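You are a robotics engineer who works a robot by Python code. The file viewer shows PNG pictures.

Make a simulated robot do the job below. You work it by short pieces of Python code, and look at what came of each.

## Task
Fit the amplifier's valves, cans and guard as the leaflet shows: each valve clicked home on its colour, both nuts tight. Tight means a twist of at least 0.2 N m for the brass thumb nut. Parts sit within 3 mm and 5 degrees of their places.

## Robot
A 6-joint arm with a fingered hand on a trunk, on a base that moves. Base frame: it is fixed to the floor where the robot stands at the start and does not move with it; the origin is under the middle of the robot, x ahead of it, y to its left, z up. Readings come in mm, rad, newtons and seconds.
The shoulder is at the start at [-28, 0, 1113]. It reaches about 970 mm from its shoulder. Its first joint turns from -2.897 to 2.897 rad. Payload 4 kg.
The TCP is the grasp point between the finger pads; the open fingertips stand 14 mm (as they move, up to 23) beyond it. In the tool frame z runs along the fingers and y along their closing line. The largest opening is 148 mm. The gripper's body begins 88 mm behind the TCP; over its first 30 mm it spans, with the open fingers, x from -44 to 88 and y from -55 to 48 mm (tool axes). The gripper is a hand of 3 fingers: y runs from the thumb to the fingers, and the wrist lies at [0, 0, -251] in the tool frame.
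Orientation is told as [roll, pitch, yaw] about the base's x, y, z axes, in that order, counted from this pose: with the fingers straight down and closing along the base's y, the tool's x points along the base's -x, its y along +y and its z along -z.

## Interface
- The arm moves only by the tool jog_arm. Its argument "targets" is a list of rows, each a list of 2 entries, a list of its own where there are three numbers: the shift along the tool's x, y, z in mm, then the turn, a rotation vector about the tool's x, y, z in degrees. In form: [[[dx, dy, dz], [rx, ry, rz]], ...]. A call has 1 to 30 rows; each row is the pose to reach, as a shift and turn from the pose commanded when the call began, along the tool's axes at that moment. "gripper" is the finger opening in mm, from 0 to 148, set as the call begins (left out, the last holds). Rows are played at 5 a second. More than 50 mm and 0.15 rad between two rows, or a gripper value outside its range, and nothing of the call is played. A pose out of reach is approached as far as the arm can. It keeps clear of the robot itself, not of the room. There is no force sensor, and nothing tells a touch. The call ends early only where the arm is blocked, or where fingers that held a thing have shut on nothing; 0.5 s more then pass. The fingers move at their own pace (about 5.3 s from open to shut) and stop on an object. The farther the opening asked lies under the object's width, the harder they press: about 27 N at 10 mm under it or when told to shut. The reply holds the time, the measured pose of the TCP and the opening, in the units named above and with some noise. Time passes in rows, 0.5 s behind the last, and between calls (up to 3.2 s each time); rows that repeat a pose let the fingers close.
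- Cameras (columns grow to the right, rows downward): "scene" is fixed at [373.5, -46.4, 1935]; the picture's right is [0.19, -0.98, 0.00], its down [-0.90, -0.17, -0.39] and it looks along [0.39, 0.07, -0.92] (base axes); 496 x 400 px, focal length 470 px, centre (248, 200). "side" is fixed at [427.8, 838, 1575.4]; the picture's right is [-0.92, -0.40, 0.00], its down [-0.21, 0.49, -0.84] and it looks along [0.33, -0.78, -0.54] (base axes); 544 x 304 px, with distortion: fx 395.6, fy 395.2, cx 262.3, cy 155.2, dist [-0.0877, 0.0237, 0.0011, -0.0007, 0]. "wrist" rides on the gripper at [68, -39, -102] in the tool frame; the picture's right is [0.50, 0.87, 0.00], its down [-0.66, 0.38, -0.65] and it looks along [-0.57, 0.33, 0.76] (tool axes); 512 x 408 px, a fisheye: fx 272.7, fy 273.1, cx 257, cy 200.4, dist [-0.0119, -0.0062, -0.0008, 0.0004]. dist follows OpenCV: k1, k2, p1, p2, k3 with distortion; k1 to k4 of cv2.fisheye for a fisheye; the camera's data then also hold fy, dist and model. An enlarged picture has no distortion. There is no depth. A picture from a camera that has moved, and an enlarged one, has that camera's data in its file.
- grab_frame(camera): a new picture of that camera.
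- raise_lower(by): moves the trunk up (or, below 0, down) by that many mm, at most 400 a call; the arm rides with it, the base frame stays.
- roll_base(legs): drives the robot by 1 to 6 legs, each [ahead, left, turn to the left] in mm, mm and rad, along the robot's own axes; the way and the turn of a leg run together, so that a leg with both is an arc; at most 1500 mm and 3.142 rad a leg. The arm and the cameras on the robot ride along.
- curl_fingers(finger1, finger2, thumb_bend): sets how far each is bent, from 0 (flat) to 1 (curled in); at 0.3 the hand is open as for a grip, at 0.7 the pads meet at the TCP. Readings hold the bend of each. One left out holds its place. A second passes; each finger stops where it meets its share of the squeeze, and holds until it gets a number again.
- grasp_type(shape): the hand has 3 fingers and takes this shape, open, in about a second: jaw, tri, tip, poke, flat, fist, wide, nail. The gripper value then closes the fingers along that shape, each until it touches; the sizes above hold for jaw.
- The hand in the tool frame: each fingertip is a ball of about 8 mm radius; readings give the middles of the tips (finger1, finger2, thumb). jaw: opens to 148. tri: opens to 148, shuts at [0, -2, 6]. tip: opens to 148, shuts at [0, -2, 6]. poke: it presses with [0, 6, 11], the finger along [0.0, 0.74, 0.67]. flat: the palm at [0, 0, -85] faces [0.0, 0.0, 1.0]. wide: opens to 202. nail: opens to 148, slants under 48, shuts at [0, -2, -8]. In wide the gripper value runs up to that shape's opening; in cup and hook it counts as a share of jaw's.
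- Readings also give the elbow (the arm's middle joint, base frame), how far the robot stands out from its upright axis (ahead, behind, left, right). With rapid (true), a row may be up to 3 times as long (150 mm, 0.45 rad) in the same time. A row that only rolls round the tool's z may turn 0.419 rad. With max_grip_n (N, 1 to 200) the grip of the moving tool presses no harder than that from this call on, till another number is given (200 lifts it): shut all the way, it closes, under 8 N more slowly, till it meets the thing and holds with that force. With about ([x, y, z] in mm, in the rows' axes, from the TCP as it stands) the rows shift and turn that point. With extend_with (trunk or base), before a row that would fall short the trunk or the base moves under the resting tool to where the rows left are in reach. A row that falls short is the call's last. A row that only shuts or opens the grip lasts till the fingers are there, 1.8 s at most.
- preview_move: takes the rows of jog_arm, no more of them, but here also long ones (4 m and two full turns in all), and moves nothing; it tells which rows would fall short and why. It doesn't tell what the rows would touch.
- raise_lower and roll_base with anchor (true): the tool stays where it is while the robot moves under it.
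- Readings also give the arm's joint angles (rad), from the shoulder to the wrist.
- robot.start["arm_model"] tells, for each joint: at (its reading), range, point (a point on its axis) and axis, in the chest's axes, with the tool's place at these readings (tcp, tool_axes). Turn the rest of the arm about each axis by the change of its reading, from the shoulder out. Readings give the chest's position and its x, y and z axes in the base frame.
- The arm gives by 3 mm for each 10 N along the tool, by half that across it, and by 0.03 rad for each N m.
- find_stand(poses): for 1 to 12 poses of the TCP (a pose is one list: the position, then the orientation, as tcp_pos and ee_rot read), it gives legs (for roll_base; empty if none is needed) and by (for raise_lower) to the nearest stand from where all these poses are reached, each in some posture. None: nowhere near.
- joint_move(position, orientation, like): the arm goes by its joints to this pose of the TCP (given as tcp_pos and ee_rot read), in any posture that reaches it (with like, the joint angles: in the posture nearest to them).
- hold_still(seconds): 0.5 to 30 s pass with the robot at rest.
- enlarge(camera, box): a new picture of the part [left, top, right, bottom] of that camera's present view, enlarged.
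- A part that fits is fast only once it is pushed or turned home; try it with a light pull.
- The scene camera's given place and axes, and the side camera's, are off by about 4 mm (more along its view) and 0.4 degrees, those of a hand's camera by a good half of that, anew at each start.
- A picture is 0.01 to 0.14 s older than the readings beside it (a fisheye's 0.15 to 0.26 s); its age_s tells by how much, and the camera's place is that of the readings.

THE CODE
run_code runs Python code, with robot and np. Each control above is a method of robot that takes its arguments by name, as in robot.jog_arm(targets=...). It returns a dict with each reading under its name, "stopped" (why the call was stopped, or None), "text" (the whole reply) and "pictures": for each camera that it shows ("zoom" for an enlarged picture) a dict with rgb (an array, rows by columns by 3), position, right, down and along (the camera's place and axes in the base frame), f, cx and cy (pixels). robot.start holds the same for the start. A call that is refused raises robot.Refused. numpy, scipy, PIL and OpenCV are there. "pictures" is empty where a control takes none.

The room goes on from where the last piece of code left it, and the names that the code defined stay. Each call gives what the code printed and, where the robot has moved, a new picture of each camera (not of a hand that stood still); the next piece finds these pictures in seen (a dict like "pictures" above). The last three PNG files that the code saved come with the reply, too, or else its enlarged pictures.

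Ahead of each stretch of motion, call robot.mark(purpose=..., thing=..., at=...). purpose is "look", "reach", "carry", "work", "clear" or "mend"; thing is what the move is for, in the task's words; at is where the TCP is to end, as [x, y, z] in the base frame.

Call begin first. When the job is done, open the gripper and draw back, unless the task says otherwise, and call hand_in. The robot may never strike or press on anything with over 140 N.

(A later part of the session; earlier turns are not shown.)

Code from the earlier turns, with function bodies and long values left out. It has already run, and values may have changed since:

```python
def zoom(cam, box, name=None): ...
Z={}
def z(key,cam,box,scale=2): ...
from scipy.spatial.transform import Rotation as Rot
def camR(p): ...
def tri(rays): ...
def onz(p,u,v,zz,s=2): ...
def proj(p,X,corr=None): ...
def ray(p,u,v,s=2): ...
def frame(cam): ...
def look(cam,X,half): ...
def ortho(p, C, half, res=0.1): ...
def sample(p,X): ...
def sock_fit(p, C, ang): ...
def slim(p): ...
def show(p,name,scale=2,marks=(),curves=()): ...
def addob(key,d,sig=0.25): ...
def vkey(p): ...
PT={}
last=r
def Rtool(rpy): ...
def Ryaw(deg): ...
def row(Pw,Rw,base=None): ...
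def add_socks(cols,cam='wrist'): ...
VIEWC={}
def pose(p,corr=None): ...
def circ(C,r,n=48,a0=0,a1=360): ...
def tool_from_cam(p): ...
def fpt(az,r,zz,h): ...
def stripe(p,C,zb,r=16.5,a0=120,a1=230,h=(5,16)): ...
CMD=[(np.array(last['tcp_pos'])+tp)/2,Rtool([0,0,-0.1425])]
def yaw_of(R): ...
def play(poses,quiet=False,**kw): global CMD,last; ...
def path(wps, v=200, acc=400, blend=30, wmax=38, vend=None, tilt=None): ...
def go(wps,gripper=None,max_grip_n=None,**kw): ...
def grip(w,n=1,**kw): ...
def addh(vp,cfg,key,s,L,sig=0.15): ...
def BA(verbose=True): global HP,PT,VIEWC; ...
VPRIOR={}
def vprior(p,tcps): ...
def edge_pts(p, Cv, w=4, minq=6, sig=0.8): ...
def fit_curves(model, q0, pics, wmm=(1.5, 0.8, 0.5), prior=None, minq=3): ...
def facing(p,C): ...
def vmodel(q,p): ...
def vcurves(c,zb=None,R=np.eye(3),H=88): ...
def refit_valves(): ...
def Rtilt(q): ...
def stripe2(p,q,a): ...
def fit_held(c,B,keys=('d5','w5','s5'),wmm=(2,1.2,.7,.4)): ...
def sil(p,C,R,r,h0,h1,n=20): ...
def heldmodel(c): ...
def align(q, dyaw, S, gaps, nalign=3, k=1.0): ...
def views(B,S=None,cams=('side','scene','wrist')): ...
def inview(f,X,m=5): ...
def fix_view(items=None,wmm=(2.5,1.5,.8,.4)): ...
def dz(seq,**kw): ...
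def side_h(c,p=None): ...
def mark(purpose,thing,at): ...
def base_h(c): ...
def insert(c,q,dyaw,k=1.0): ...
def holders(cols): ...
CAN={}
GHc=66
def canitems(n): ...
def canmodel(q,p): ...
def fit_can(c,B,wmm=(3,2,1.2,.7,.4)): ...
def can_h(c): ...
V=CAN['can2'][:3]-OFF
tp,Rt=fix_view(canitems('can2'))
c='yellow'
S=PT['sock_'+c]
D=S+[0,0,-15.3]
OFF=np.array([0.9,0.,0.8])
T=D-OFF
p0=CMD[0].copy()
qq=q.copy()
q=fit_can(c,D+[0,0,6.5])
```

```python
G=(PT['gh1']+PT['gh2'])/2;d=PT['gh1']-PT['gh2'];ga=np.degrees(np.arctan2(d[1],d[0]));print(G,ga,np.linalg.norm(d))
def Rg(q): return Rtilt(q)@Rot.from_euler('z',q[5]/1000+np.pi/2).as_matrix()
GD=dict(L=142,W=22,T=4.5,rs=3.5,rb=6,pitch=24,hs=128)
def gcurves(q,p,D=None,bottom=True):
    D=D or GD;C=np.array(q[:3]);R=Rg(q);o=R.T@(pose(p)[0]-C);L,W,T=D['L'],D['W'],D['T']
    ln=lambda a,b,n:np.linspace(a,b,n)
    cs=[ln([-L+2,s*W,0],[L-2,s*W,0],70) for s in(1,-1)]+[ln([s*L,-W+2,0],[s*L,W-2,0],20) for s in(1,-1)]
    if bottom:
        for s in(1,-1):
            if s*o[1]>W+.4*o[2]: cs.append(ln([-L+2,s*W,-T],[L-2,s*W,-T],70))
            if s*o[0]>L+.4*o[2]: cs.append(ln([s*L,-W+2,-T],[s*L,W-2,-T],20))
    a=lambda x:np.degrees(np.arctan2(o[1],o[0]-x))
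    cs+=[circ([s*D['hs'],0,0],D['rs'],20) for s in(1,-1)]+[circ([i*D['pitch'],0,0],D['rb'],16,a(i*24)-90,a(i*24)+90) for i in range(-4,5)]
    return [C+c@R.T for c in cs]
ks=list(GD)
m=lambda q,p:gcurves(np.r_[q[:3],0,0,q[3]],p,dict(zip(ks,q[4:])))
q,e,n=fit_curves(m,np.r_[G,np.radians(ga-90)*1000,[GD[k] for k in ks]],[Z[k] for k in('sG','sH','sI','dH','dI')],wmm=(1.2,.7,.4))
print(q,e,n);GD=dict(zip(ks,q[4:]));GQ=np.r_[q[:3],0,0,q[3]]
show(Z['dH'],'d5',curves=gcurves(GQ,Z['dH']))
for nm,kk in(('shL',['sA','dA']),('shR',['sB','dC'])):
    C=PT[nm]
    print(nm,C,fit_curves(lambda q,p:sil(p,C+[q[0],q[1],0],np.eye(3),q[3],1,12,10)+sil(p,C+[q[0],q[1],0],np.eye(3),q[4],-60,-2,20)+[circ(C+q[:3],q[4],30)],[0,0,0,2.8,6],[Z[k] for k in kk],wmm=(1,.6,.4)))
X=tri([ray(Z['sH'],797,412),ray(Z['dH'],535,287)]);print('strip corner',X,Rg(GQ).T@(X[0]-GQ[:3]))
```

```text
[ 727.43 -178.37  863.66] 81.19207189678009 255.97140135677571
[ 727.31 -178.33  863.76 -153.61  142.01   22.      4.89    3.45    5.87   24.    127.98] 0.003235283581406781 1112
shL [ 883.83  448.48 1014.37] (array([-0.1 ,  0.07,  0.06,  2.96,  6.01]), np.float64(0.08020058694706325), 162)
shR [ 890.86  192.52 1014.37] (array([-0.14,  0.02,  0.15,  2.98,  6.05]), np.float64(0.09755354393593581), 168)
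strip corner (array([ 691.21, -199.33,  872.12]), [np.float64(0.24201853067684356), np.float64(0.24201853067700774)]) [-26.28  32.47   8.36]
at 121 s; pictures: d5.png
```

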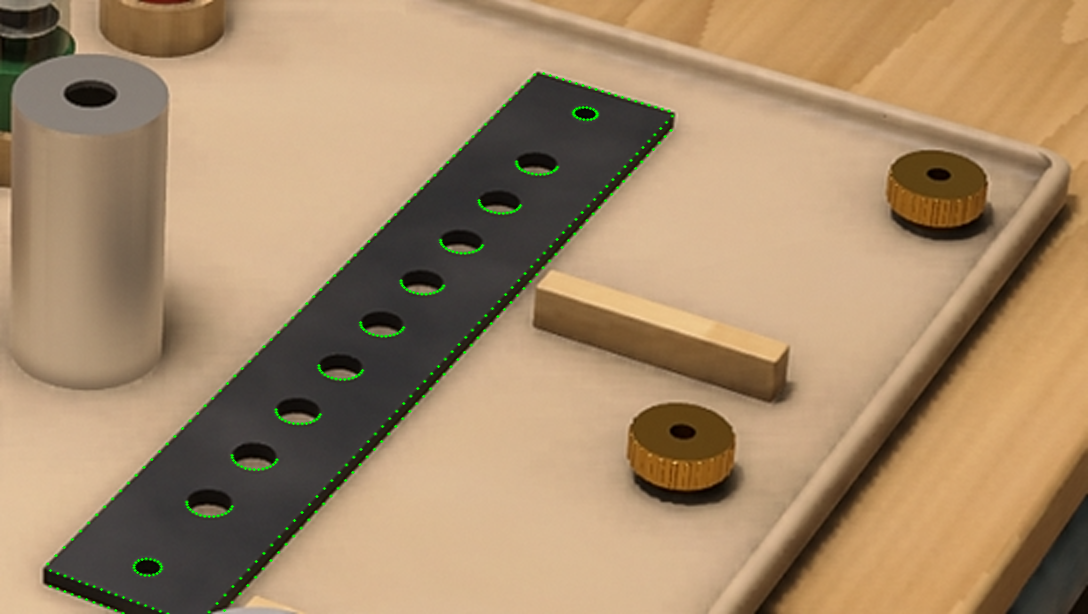

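```python
mark('clear','can',[D[0],D[1],1040])
dz([1.2,2.4],gripper=80.)
OFF=np.array([0.4,0.7,0.]);nrm=np.array([np.cos(np.radians(ga-90)),np.sin(np.radians(ga-90)),0])
GT=np.r_[GQ[:2],858.8+14]+10.5*nrm
mark('reach','guard',GT)
p0=CMD[0].copy();V=GT-OFF
go([([p0[0],p0[1],1075],-88),([V[0],V[1],985],ga-180),(V+[0,0,12],ga-180)],blend=[42,70],v=200,acc=350,vend=130,tilt=[0,0,0])
def fix_view2(pics,curves,wmm=(3,2,1,.5)):
    f=frame('wrist');k=vkey(f);vprior(f,[last['tcp_pos']]);v0=np.r_[camR(f).T@VPRIOR[k],0,0,0];VIEWC[k]=v0
    for p in pics: p['cv']=curves(p)
    def m(q,p): VIEWC[k]=q*[1,1,1,.001,.001,.001];return p['cv']
    q,e,n=fit_curves(m,v0,pics,wmm=wmm,prior=np.array([.7,.7,.7,1,1,1]))
    VIEWC[k]=q*[1,1,1,.001,.001,.001];tp,Rt=tool_from_cam(f)
    print('view corr',q-v0,'res',round(e,2),n,'hand-cmd',tp-CMD[0],Rot.from_matrix(Rt@CMD[1].T).as_rotvec()*1000);return tp,Rt
ps=[look('wrist',GQ[:3]+Rg(GQ)@[x,0,0],55) for x in(0,80,-90)]
tp,Rt=fix_view2(ps,lambda p:gcurves(GQ,p));print('hand-target',tp-GT)
tips=[tp+Rt@np.array(t) for t in last['fingertips']];print([Rg(GQ).T@(t-GQ[:3]) for t in tips])
show(ps[0],'w5',curves=gcurves(GQ,ps[0]),marks=tips);show(look('side',GT,50),'d5',marks=tips);can_h('yellow');
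```

```text
t 121.5 cmd [818.17 276.94 969.29] -88.0 err [ 2.03 -0.14 -0.69] mrad [-5.46 -0.21 -1.11] w 73.7 tips r [44.13 43.71 44.91] z [6.6 5.8 5.3] q [-0.447, 0.447, 0.0, 1.667, -0.08, 0.902, 0.314] []
t 126.2 cmd [ 737.29 -180.64  884.8 ] -98.8 err [-0.99  0.84  1.  ] mrad [ 1.67 -2.29 -4.48] w 79.5 tips r [47.11 47.97 47.6 ] z [6.2 5.5 5.9] q [0.492, 0.578, 0.0, 1.728, 0.11, 0.71, -0.557] []
view corr [ 0.69  1.49 -0.03  3.57 -0.91 -0.52] res 0.03 487 hand-cmd [-0.03  0.13  2.44] [ 3.89 -1.53 -3.69]
hand-target [-0.43 -0.57 14.44]
[array([ 39.9 , -34.22,  17.46]), array([-42.  , -34.41,  17.83]), array([-0.33, 37.43, 17.53])]
can [ 0.58  0.19 -0.25] [0.22 0.34] 0.08
at 126 s; pictures: scene, wrist, side, w5.png, d5.png
```

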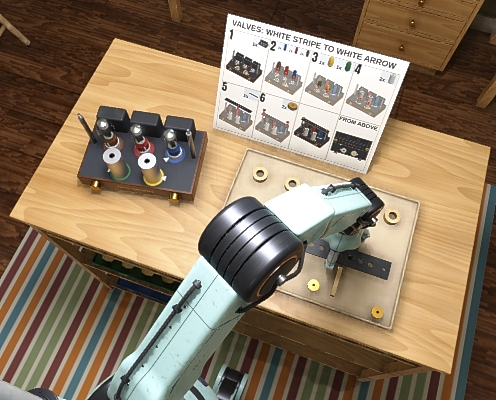

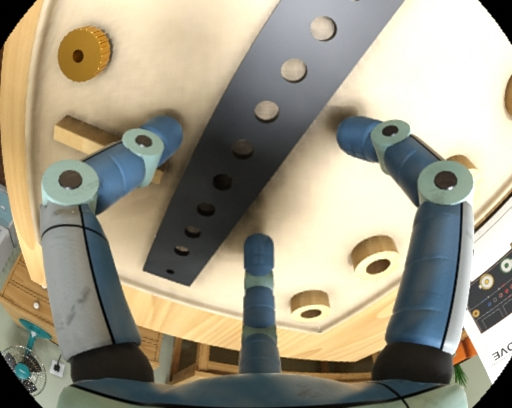

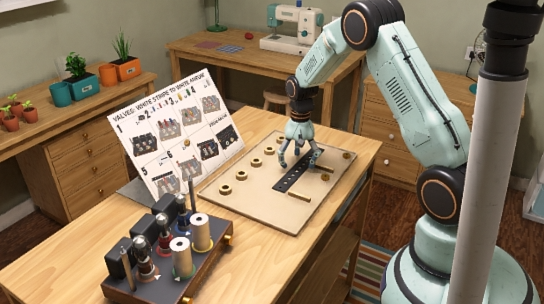

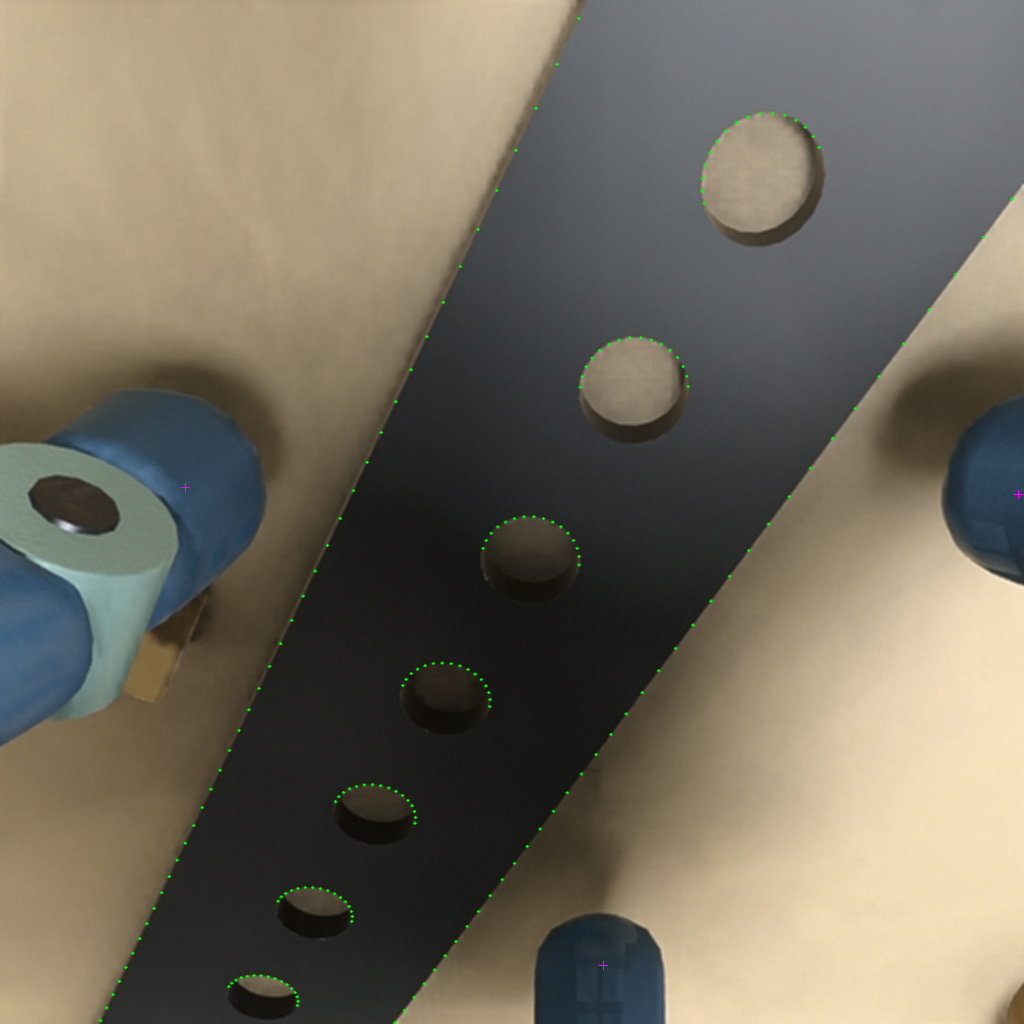

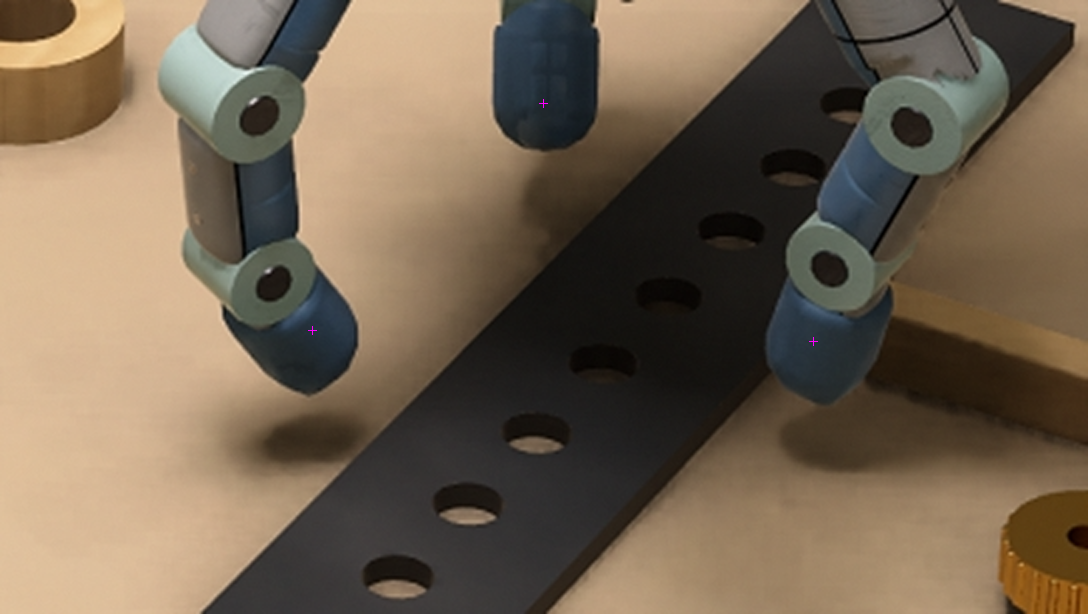

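```python
p0=CMD[0].copy()
play([(p0+np.array([.4,.6,0])*min(1,(i+1)/2)+[0,0,d],CMD[1]) for i,d in enumerate([-4,-9,-13,-16,-18.2,-19.7])],gripper=76.)
ps=[look('wrist',GQ[:3]+Rg(GQ)@[x,0,0],55) for x in(0,80,-90)]
tp,Rt=fix_view2(ps,lambda p:gcurves(GQ,p));print('hand-target',tp-GT)
grip(42,n=2,max_grip_n=18)
tips=[tp+Rt@np.array(t) for t in last['fingertips']];print([Rg(GQ).T@(t-GQ[:3]) for t in tips])
show(look('wrist',GT-[0,0,8],60),'w5');p=look('side',GT,50);show(p,'d5',scale=3,curves=gcurves(GQ,p));
```

```text
t 127.6 cmd [ 737.69 -180.04  865.1 ] -98.8 err [0.41 0.84 6.2 ] mrad [-5.34 -8.27 -2.46] w 75.8 tips r [45.34 44.42 45.8 ] z [5.1 6.4 6.7] q [0.487, 0.6, 0.0, 1.733, 0.108, 0.675, -0.553] []
view corr [-0.31  0.33  0.05  2.28 -0.38  0.09] res 0.03 486 hand-cmd [-0.33  0.18  7.73] [-2.68 -6.36 -2.8 ]
hand-target [-0.33  0.08  0.03]
t 128.6 cmd [ 737.69 -180.04  865.1 ] -98.8 err [-0.59  0.24  6.6 ] mrad [-0.74  8.21 -2.48] w 57.5 tips r [32.49 32.52 37.2 ] z [3.5 4.4 6.1] q [0.487, 0.606, 0.0, 1.724, 0.099, 0.693, -0.546] []
[array([ 27.47, -27.57,   5.63]), array([-27.63, -27.32,   4.82]), array([ 0.32, 26.99,  2.71])]
at 129 s; pictures: scene, wrist, side, w5.png, d5.png
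```

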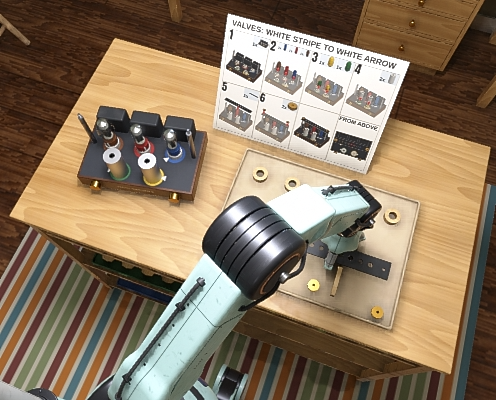

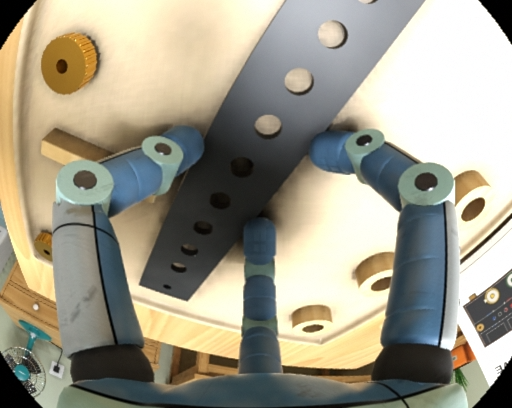

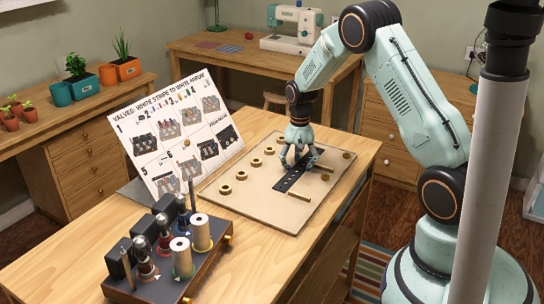

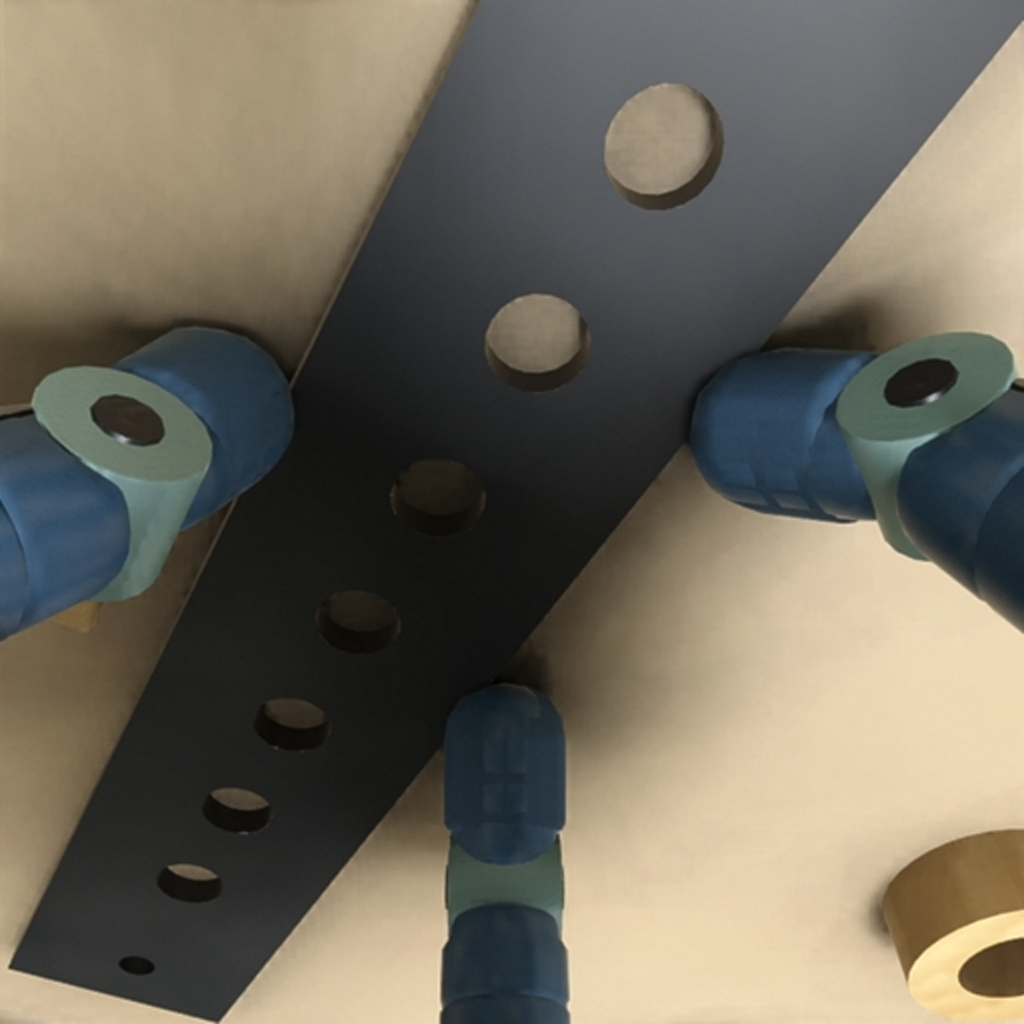

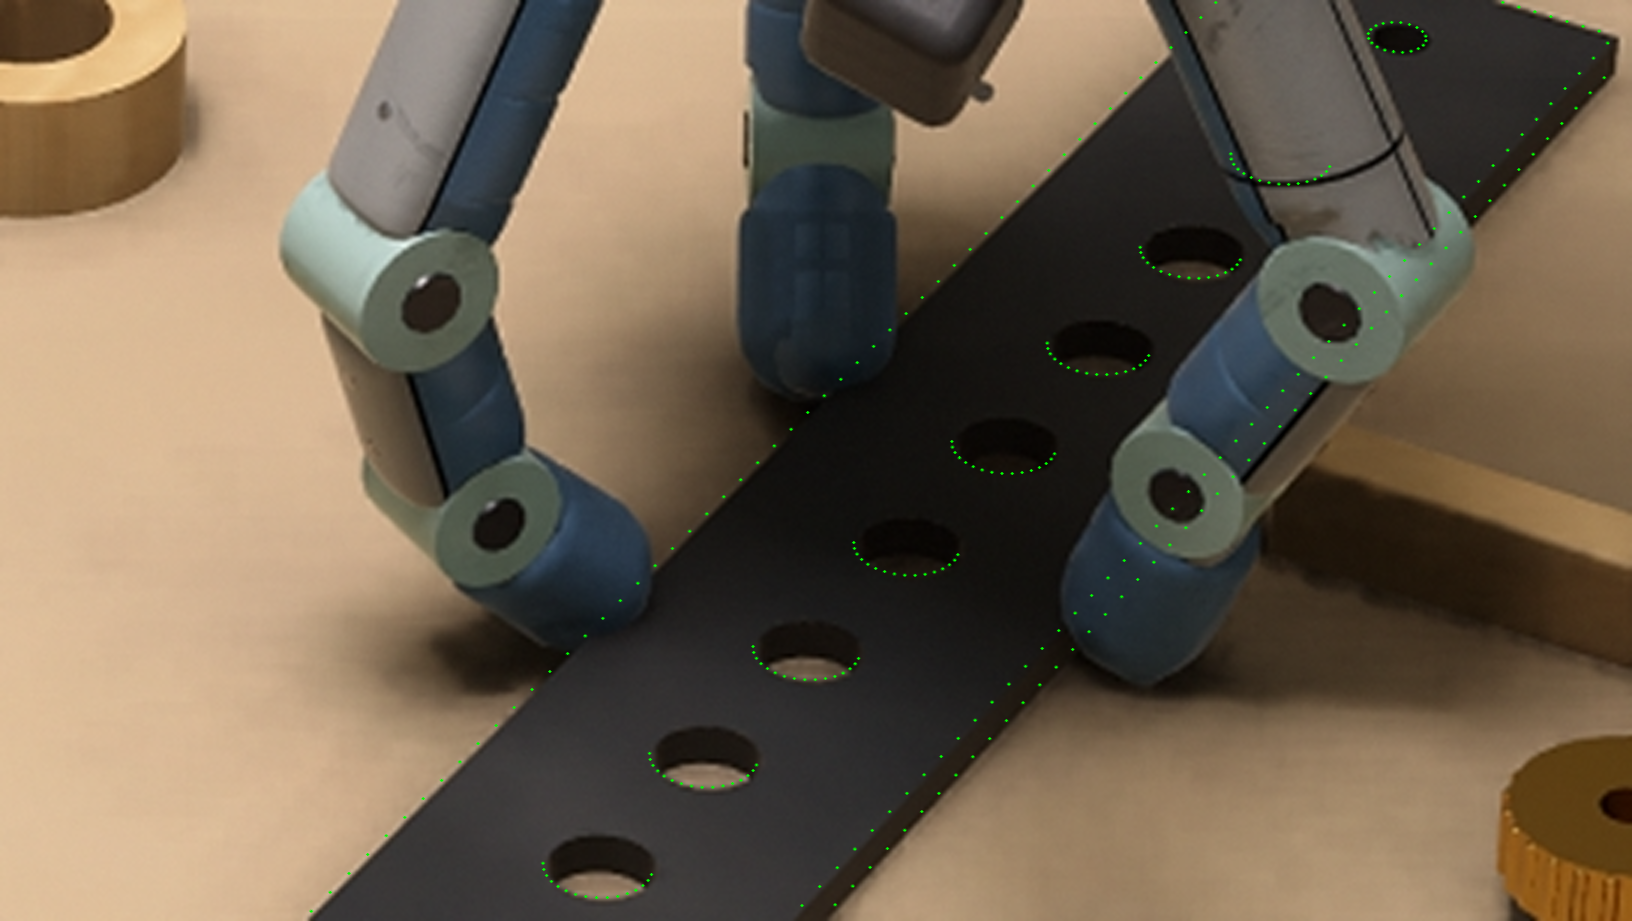

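```python
PL=PT['shL']+[-.1,.07,.06];PR=PT['shR']+[-.14,.02,.1];GC=(PL+PR)/2
mark('carry','guard',GC+[10.5,0,14])
dz([3,7,11,15,18])
def fit_guard(q0,cams=('side','scene','wrist'),wmm=(3,2,1,.5)):
    ps=[]
    for cam in cams:
        for x in ((0,80,-90) if cam=='wrist' else (-95,0,95)):
            X=q0[:3]+Rg(q0)@[x,0,0]
            if cam=='wrist' and not inview(frame('wrist'),X,-10): continue
            ps.append(look(cam,X,55 if cam=='wrist' else 62))
    q,e,n=fit_curves(lambda q,p:gcurves(q,p),q0,ps,wmm=wmm,minq=2);print('guard',q,round(e,2),n);return q,ps
q,ps=fit_guard(GQ+[0,0,12,0,0,0],cams=('side','scene'))
show(ps[1],'d5',scale=3,curves=gcurves(q,ps[1]));show(look('wrist',GT+[0,0,4],60),'w5');
```

```text
STOPPED stopped in row 5: the held thing left the tool; the commanded pose is now the measured one aim [ 737.69 -180.04  883.1 ]
t 130.1 cmd [ 738.7 -179.3  882.7] -98.8 err [0. 0. 0.] mrad [0. 0. 0.] w 39.7 tips r [24.22 23.89 25.51] z [5.1 5.1 4.4] q [0.489, 0.581, 0.0, 1.728, 0.108, 0.707, -0.552] []
Traceback (most recent call last):
  File "code63", line 13, in <module>
    q,ps=fit_guard(GQ+[0,0,12,0,0,0],cams=('side','scene'))
         ~~~~~~~~~^^^^^^^^^^^^^^^^^^^^^^^^^^^^^^^^^^^^^^^^^
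  File "code63", line 12, in fit_guard
    q,e,n=fit_curves(lambda q,p:gcurves(q,p),q0,ps,wmm=wmm,minq=2);print('guard',q,round(e,2),n);return q,ps
          ~~~~~~~~~~^^^^^^^^^^^^^^^^^^^^^^^^^^^^^^^^^^^^^^^^^^^^^^
  File "code25", line 31, in fit_curves
    s=least_squares(f,q,loss='cauchy');q=s.x
  File "code25", line 28, in f
    for Cv,(uv,n,ok,k) in zip(model(q,p),Ep): r.append((((proj(p,Cv)-uv)*n).sum(1)/k)[ok]/0.12)
                                                          ~~~~~~~~~~^~~
ValueError: operands could not be broadcast together with shapes (70,2) (20,2)
at 130 s; pictures: scene, wrist, side, 760_zoom.png, 761_zoom.png, 762_zoom.png
```

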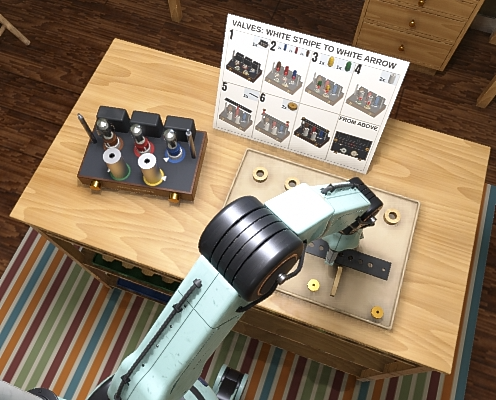

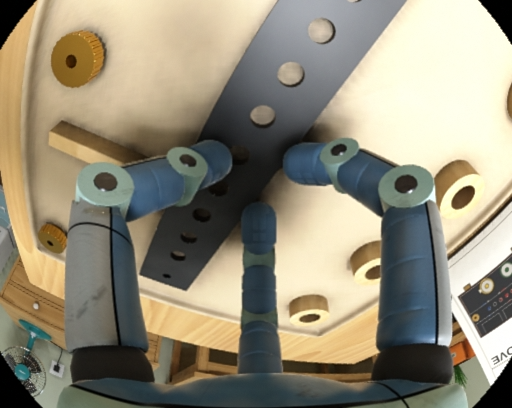

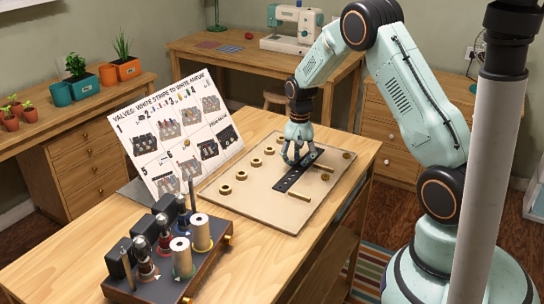

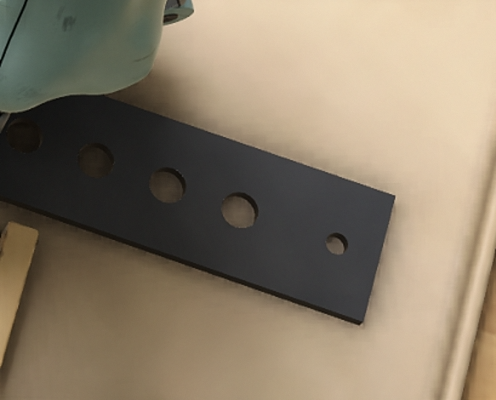

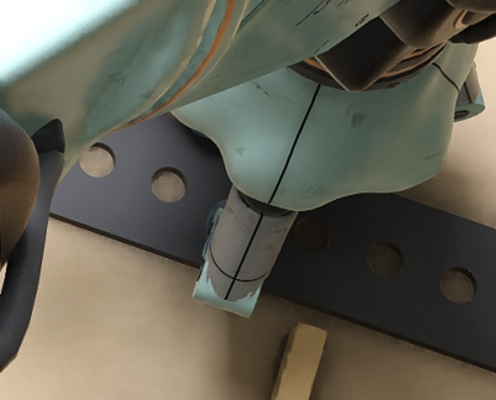

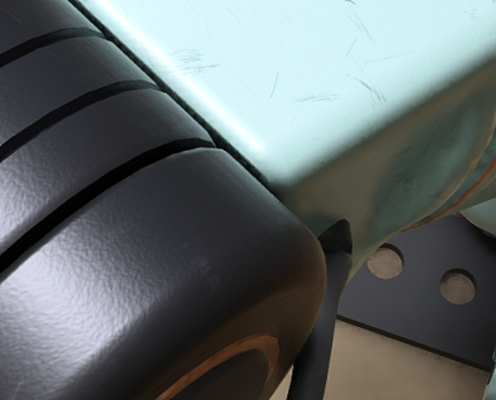

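```python
def gcurves(q,p,D=None):
    D=D or GD;C=np.array(q[:3]);R=Rg(q);L,W,T=D['L'],D['W'],D['T']
    if '_go' not in p: p['_go']=R.T@(pose(p)[0]-C)
    o=p['_go'];ln=np.linspace
    cs=[ln([-L+2,s*W,0],[L-2,s*W,0],70) for s in(1,-1)]+[ln([s*L,-W+2,0],[s*L,W-2,0],20) for s in(1,-1)]
    for s in(1,-1):
        if s*o[1]>W+.4*o[2]: cs.append(ln([-L+2,s*W,-T],[L-2,s*W,-T],70))
        if s*o[0]>L+.4*o[2]: cs.append(ln([s*L,-W+2,-T],[s*L,W-2,-T],20))
    a=lambda x:np.degrees(np.arctan2(o[1],o[0]-x))
    cs+=[circ([s*D['hs'],0,0],D['rs'],20) for s in(1,-1)]+[circ([i*D['pitch'],0,0],D['rb'],16,a(i*24)-90,a(i*24)+90) for i in range(-4,5)]
    return [C+c@R.T for c in cs]
q,ps=fit_guard(GQ,cams=('side','scene'));print(q-GQ);GQ=np.r_[q[:2],GQ[2],0,0,q[5]]
mark('mend','guard',GT)
go([(GT-OFF+[0,0,22],ga-180)],v=80,acc=200,tilt=[0,0,0])
r=robot.grasp_type(shape='nail');print(r['text'])
grip(78,n=4);print(last['fingertips'],last['bend'])
tips=[CMD[0]+OFF+[0,0,2]+CMD[1]@np.array(t) for t in last['fingertips']]
show(look('side',GT+[0,0,35],50),'d5',scale=3,marks=tips);show(look('wrist',CMD[0],70),'w5');
```

```text
guard [ 726.78 -178.11  863.74    0.09   -0.83 -157.72] 0.04 1111
[-0.53  0.22 -0.03  0.09 -0.83 -4.11]
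t 131.2 cmd [ 737.29 -180.64  894.8 ] -98.8 err [ 0.71 -0.26  0.8 ] mrad [ 1.35 -4.26 -4.48] w 41.6 tips r [29.01 28.01 28.7 ] z [6.3 6.4 5.5] q [0.492, 0.559, 0.0, 1.728, 0.106, 0.73, -0.553] []
time: 132.1
tcp_pos: [738.0, -180.8, 895.5]
ee_rot: [0.002, 0.002, -1.729]
width: 142.5
shape: nail
bend: [0.3, 0.31, 0.32]
fingertips: [[70.2, 41.5, 7.8], [-69.7, 39.7, 7.2], [0.2, -80.8, 6.8]]
joint angles: [0.492, 0.559, 0.0, 1.728, 0.106, 0.73, -0.553]
elbow: [537.6, -14.2, 1375.3]
trunk travel left (down, up): [-263.0, 53.0]
robot x, y, heading: [342.2, 124.6, -0.144]
stands out: [497.0, 286.0, 358.0, 326.0]
chest position: [283.4, 131.1, 1117.0]
chest axes: [[0.9796, -0.1407, -0.1435], [0.1421, 0.9898, 0.0], [0.142, -0.0204, 0.9897]]
t 134.4 cmd [ 737.29 -180.64  894.8 ] -98.8 err [ 0.71 -0.16  0.7 ] mrad [ 1.35 -4.26 -4.48] w 77.8 tips r [47.45 47.53 46.9 ] z [6.  5.6 6. ] q [0.492, 0.559, 0.0, 1.728, 0.106, 0.73, -0.553] []
[[41.5, 23.0, 6.0], [-41.6, 23.0, 5.6], [0.4, -46.9, 6.0]] [0.49, 0.49, 0.49]
at 134 s; pictures: scene, wrist, side, d5.png, w5.png
```

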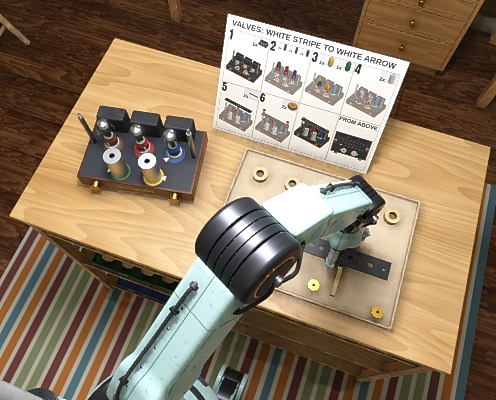

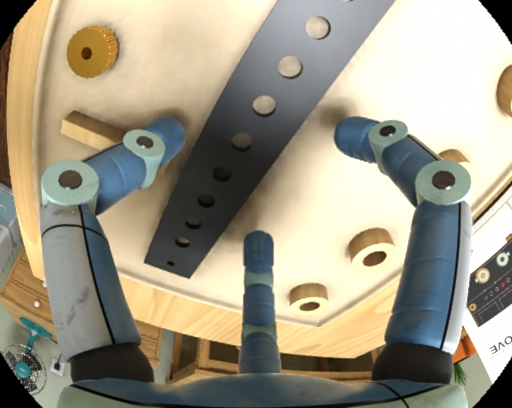

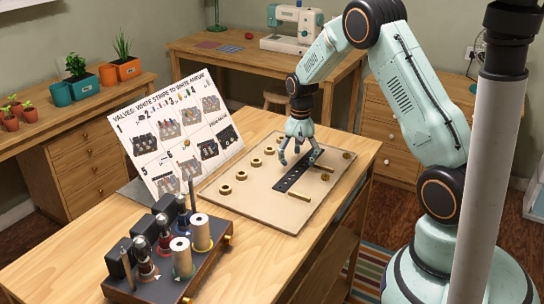

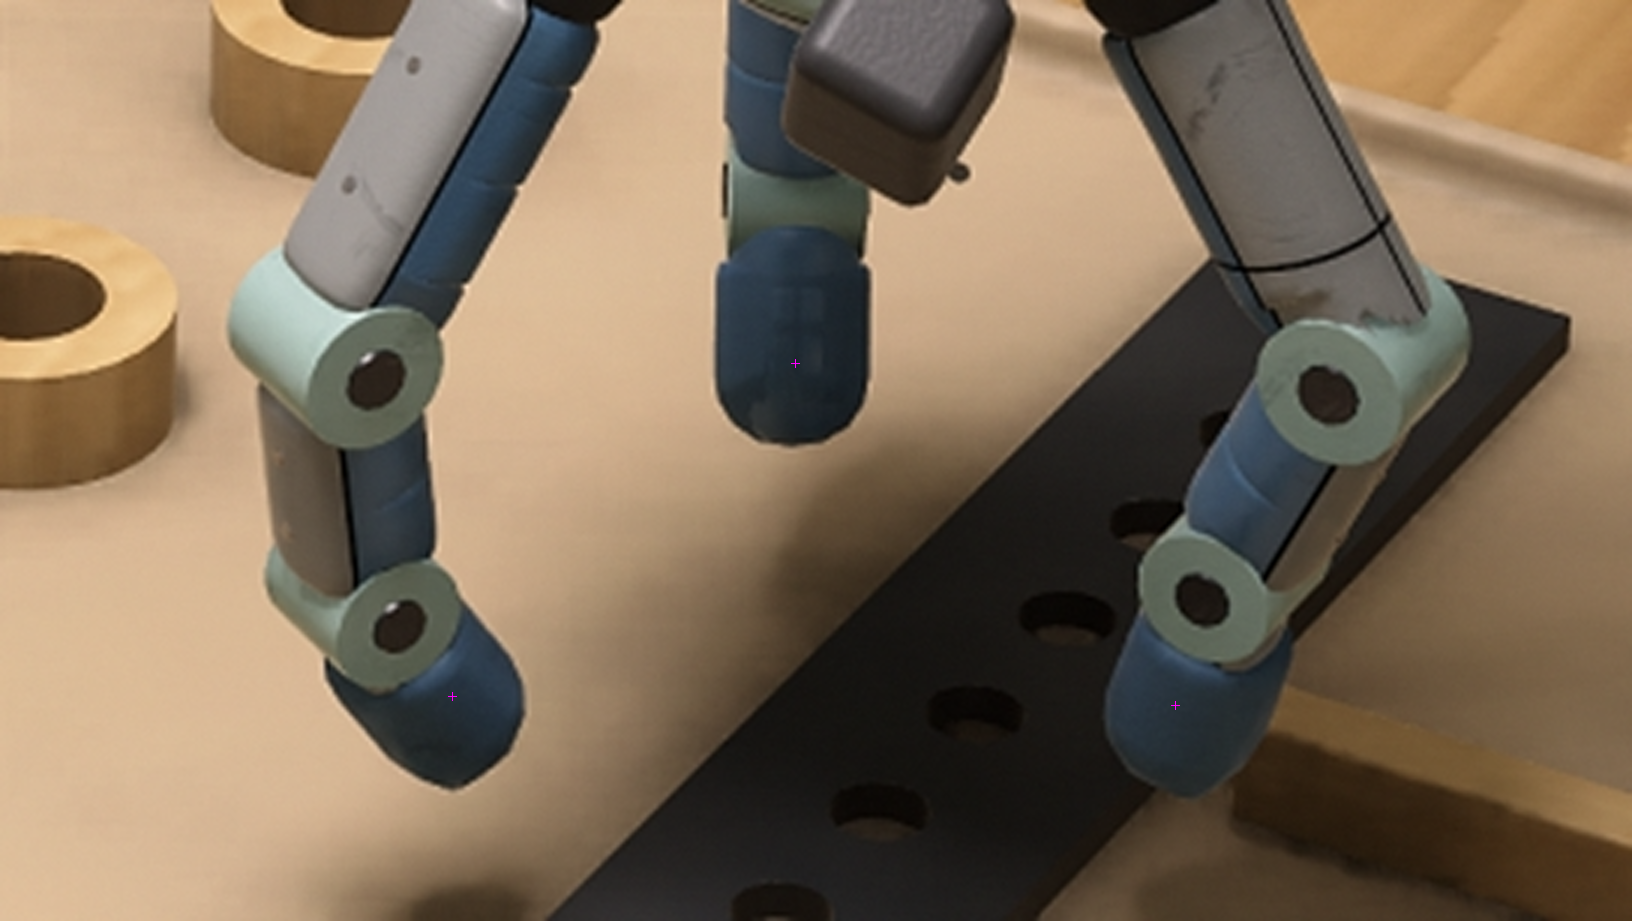

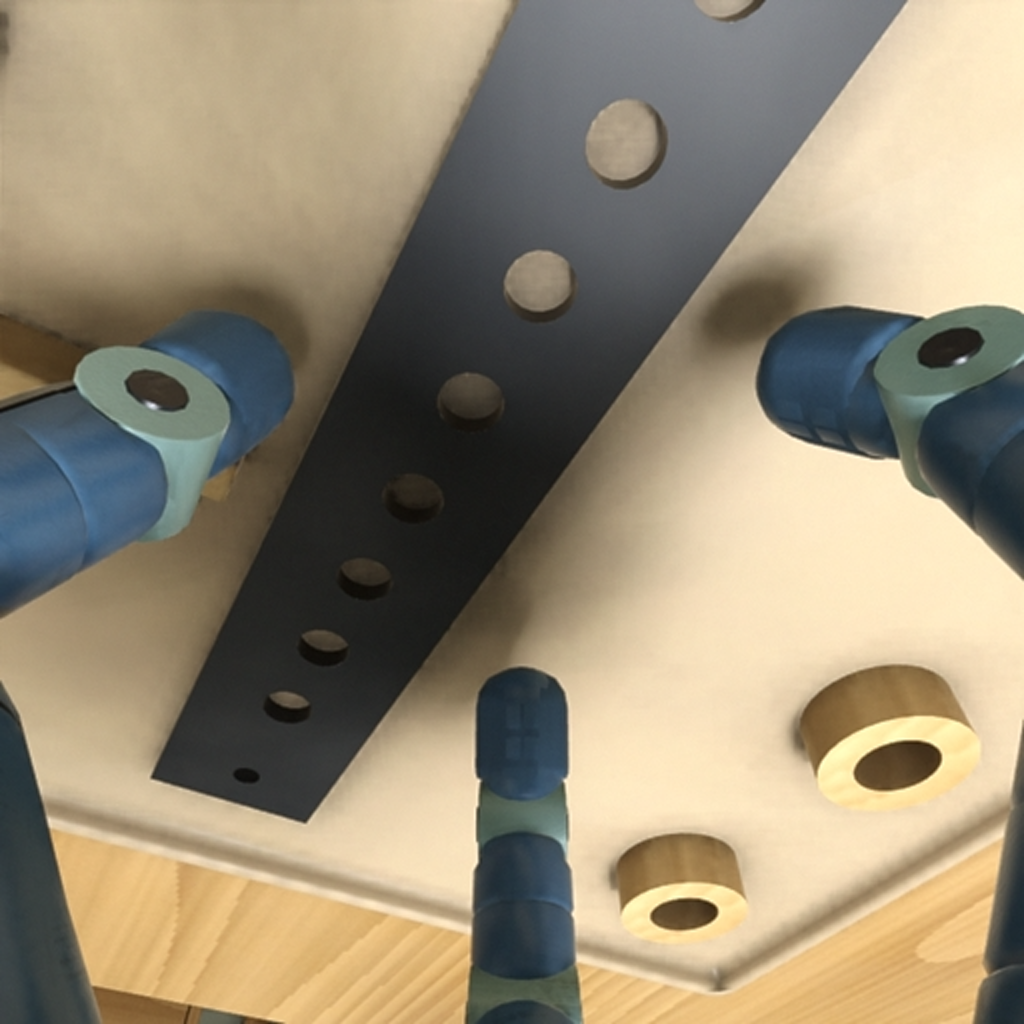

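```python
dz([-2,-5,-8],gripper=64.);print(last['fingertips'],last['bend'])
ps=[look('wrist',GQ[:3]+Rg(GQ)@[x,0,0],55) for x in(0,80,-90)]
tp,Rt=fix_view2(ps,lambda p:gcurves(GQ,p))
tips=[tp+Rt@np.array(t) for t in last['fingertips']];print([Rg(GQ).T@(t-GQ[:3]) for t in tips])
show(look('side',GT+[0,0,28],50),'d5',scale=3,marks=tips);show(look('wrist',CMD[0],60),'w5',marks=tips);
```

```text
t 135.5 cmd [ 737.29 -180.64  886.8 ] -98.8 err [ 0.01 -1.16  1.4 ] mrad [ 1.35 -4.26 -4.48] w 64.3 tips r [31.59 31.24 32.6 ] z [1.2 0.5 0.7] q [0.492, 0.571, 0.0, 1.731, 0.108, 0.714, -0.557] []
[[27.3, 15.9, 1.2], [-27.4, 15.0, 0.5], [0.2, -32.6, 0.7]] [0.59, 0.59, 0.51]
view corr [ 0.1  -0.42 -0.58  0.79  1.01 -1.26] res 0.03 480 hand-cmd [-0.52  0.53  1.2 ] [ 3.2  -2.31 -3.88]
[array([ 26.9 , -26.07,  23.16]), array([-27.8 , -25.18,  23.67]), array([-0.2 , 22.43, 23.48])]
at 135 s; pictures: scene, wrist, side, d5.png, w5.png
```

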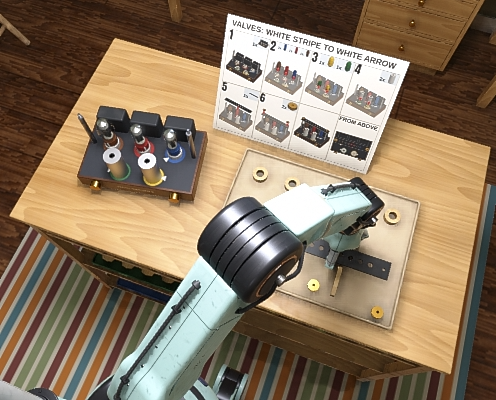

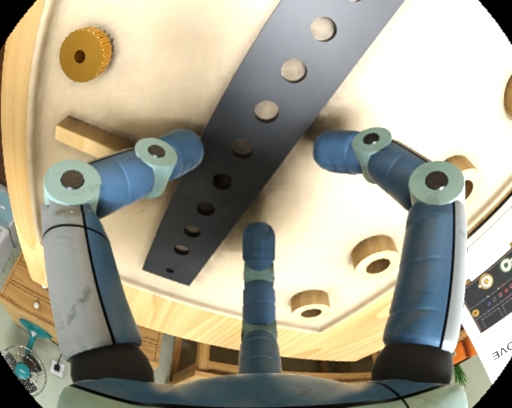

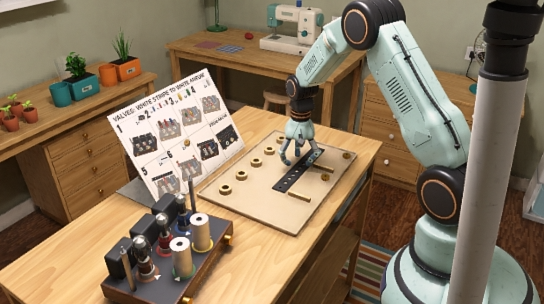

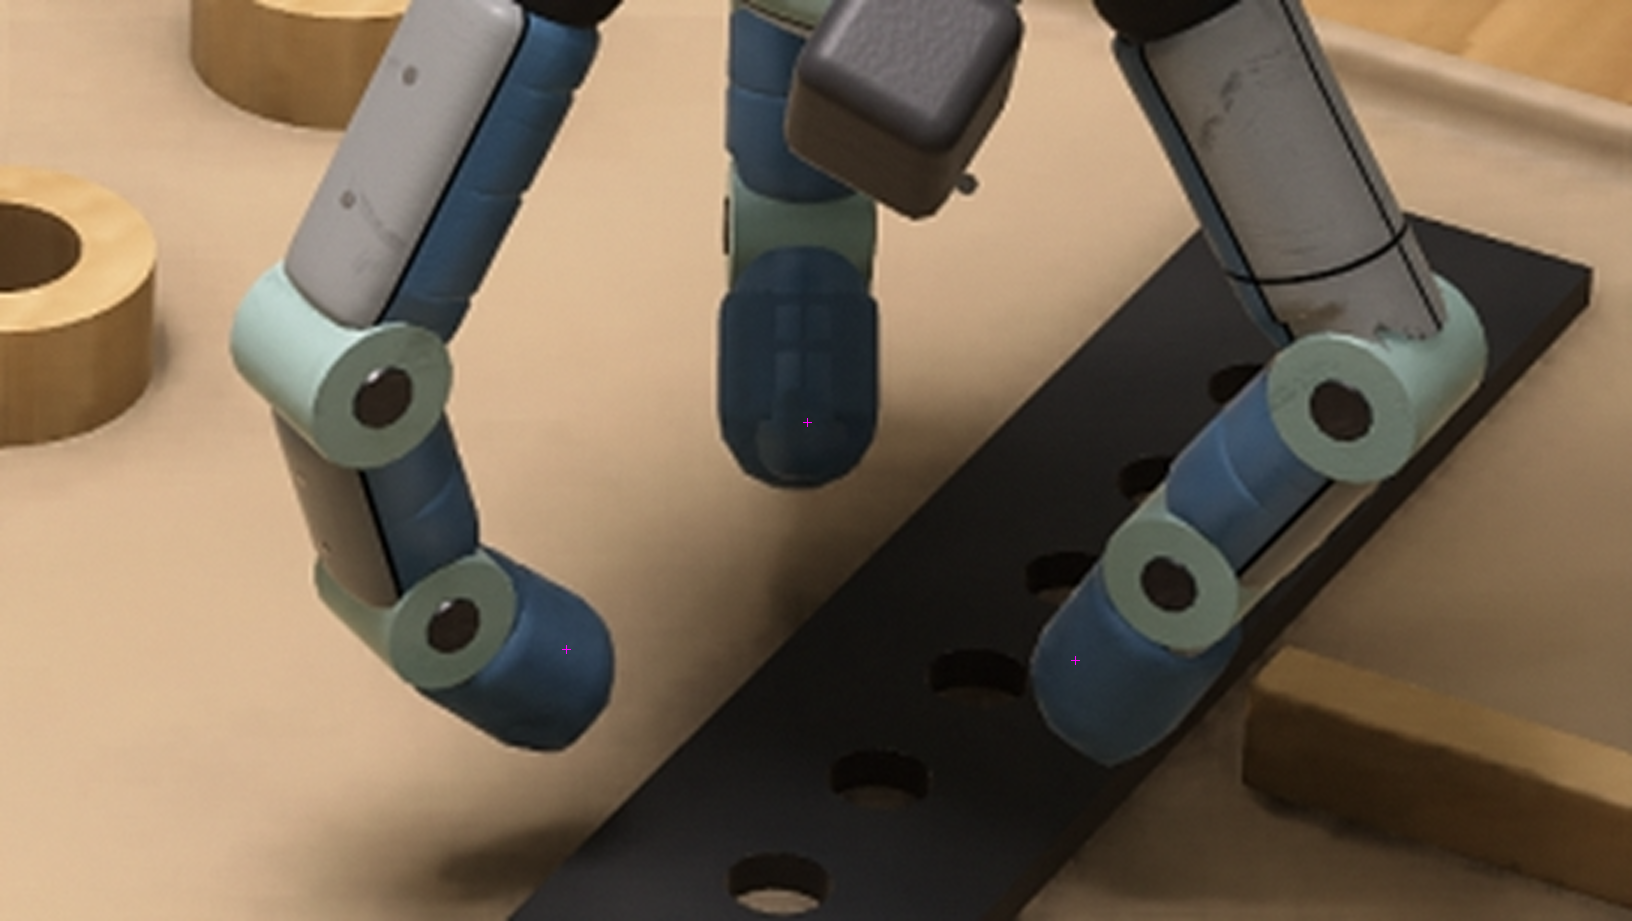

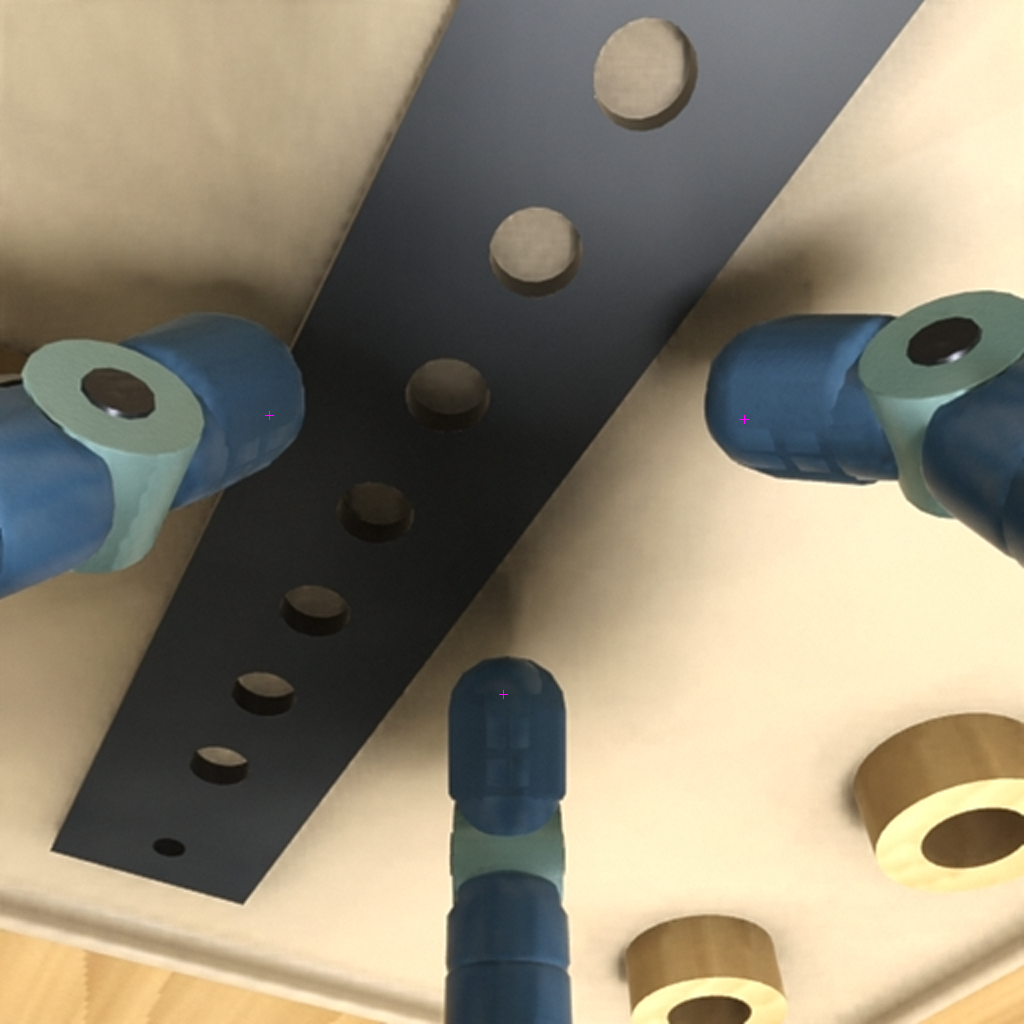

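```python
Z['n64s']=Z['d5'];Z['n64w']=Z['w5']
grip(50,n=2);print(last['fingertips'],last['bend'])
ps=[look('wrist',GQ[:3]+Rg(GQ)@[x,0,0],55) for x in(0,80,-90)]
tp,Rt=fix_view2(ps,lambda p:gcurves(GQ,p))
tips=[tp+Rt@np.array(t) for t in last['fingertips']];print([Rg(GQ).T@(t-GQ[:3]) for t in tips])
show(look('side',GT+[0,0,28],50),'d5',scale=3,marks=tips);show(look('wrist',CMD[0]+[0,0,8],70),'w5',scale=3,marks=tips);
```

```text
t 136.7 cmd [ 737.29 -180.64  886.8 ] -98.8 err [ 0.01 -1.06  1.5 ] mrad [ 1.35 -4.26 -4.48] w 50.2 tips r [32.56 32.46 33.4 ] z [-6.8 -6.6 -6.1] q [0.492, 0.571, 0.0, 1.731, 0.108, 0.714, -0.557] []
[[28.3, 16.1, -6.8], [-28.3, 15.9, -6.6], [0.1, -33.4, -6.1]] [0.6, 0.6, 0.49]
view corr [ 0.01 -0.32 -0.57  1.07  0.7  -1.43] res 0.03 482 hand-cmd [-0.64  0.53  1.29] [ 3.31 -1.73 -3.82]
[array([ 27.85, -26.15,  31.24]), array([-28.74, -25.96,  30.84]), array([-0.35, 23.35, 30.39])]
at 137 s; pictures: scene, wrist, side, d5.png, w5.png
```

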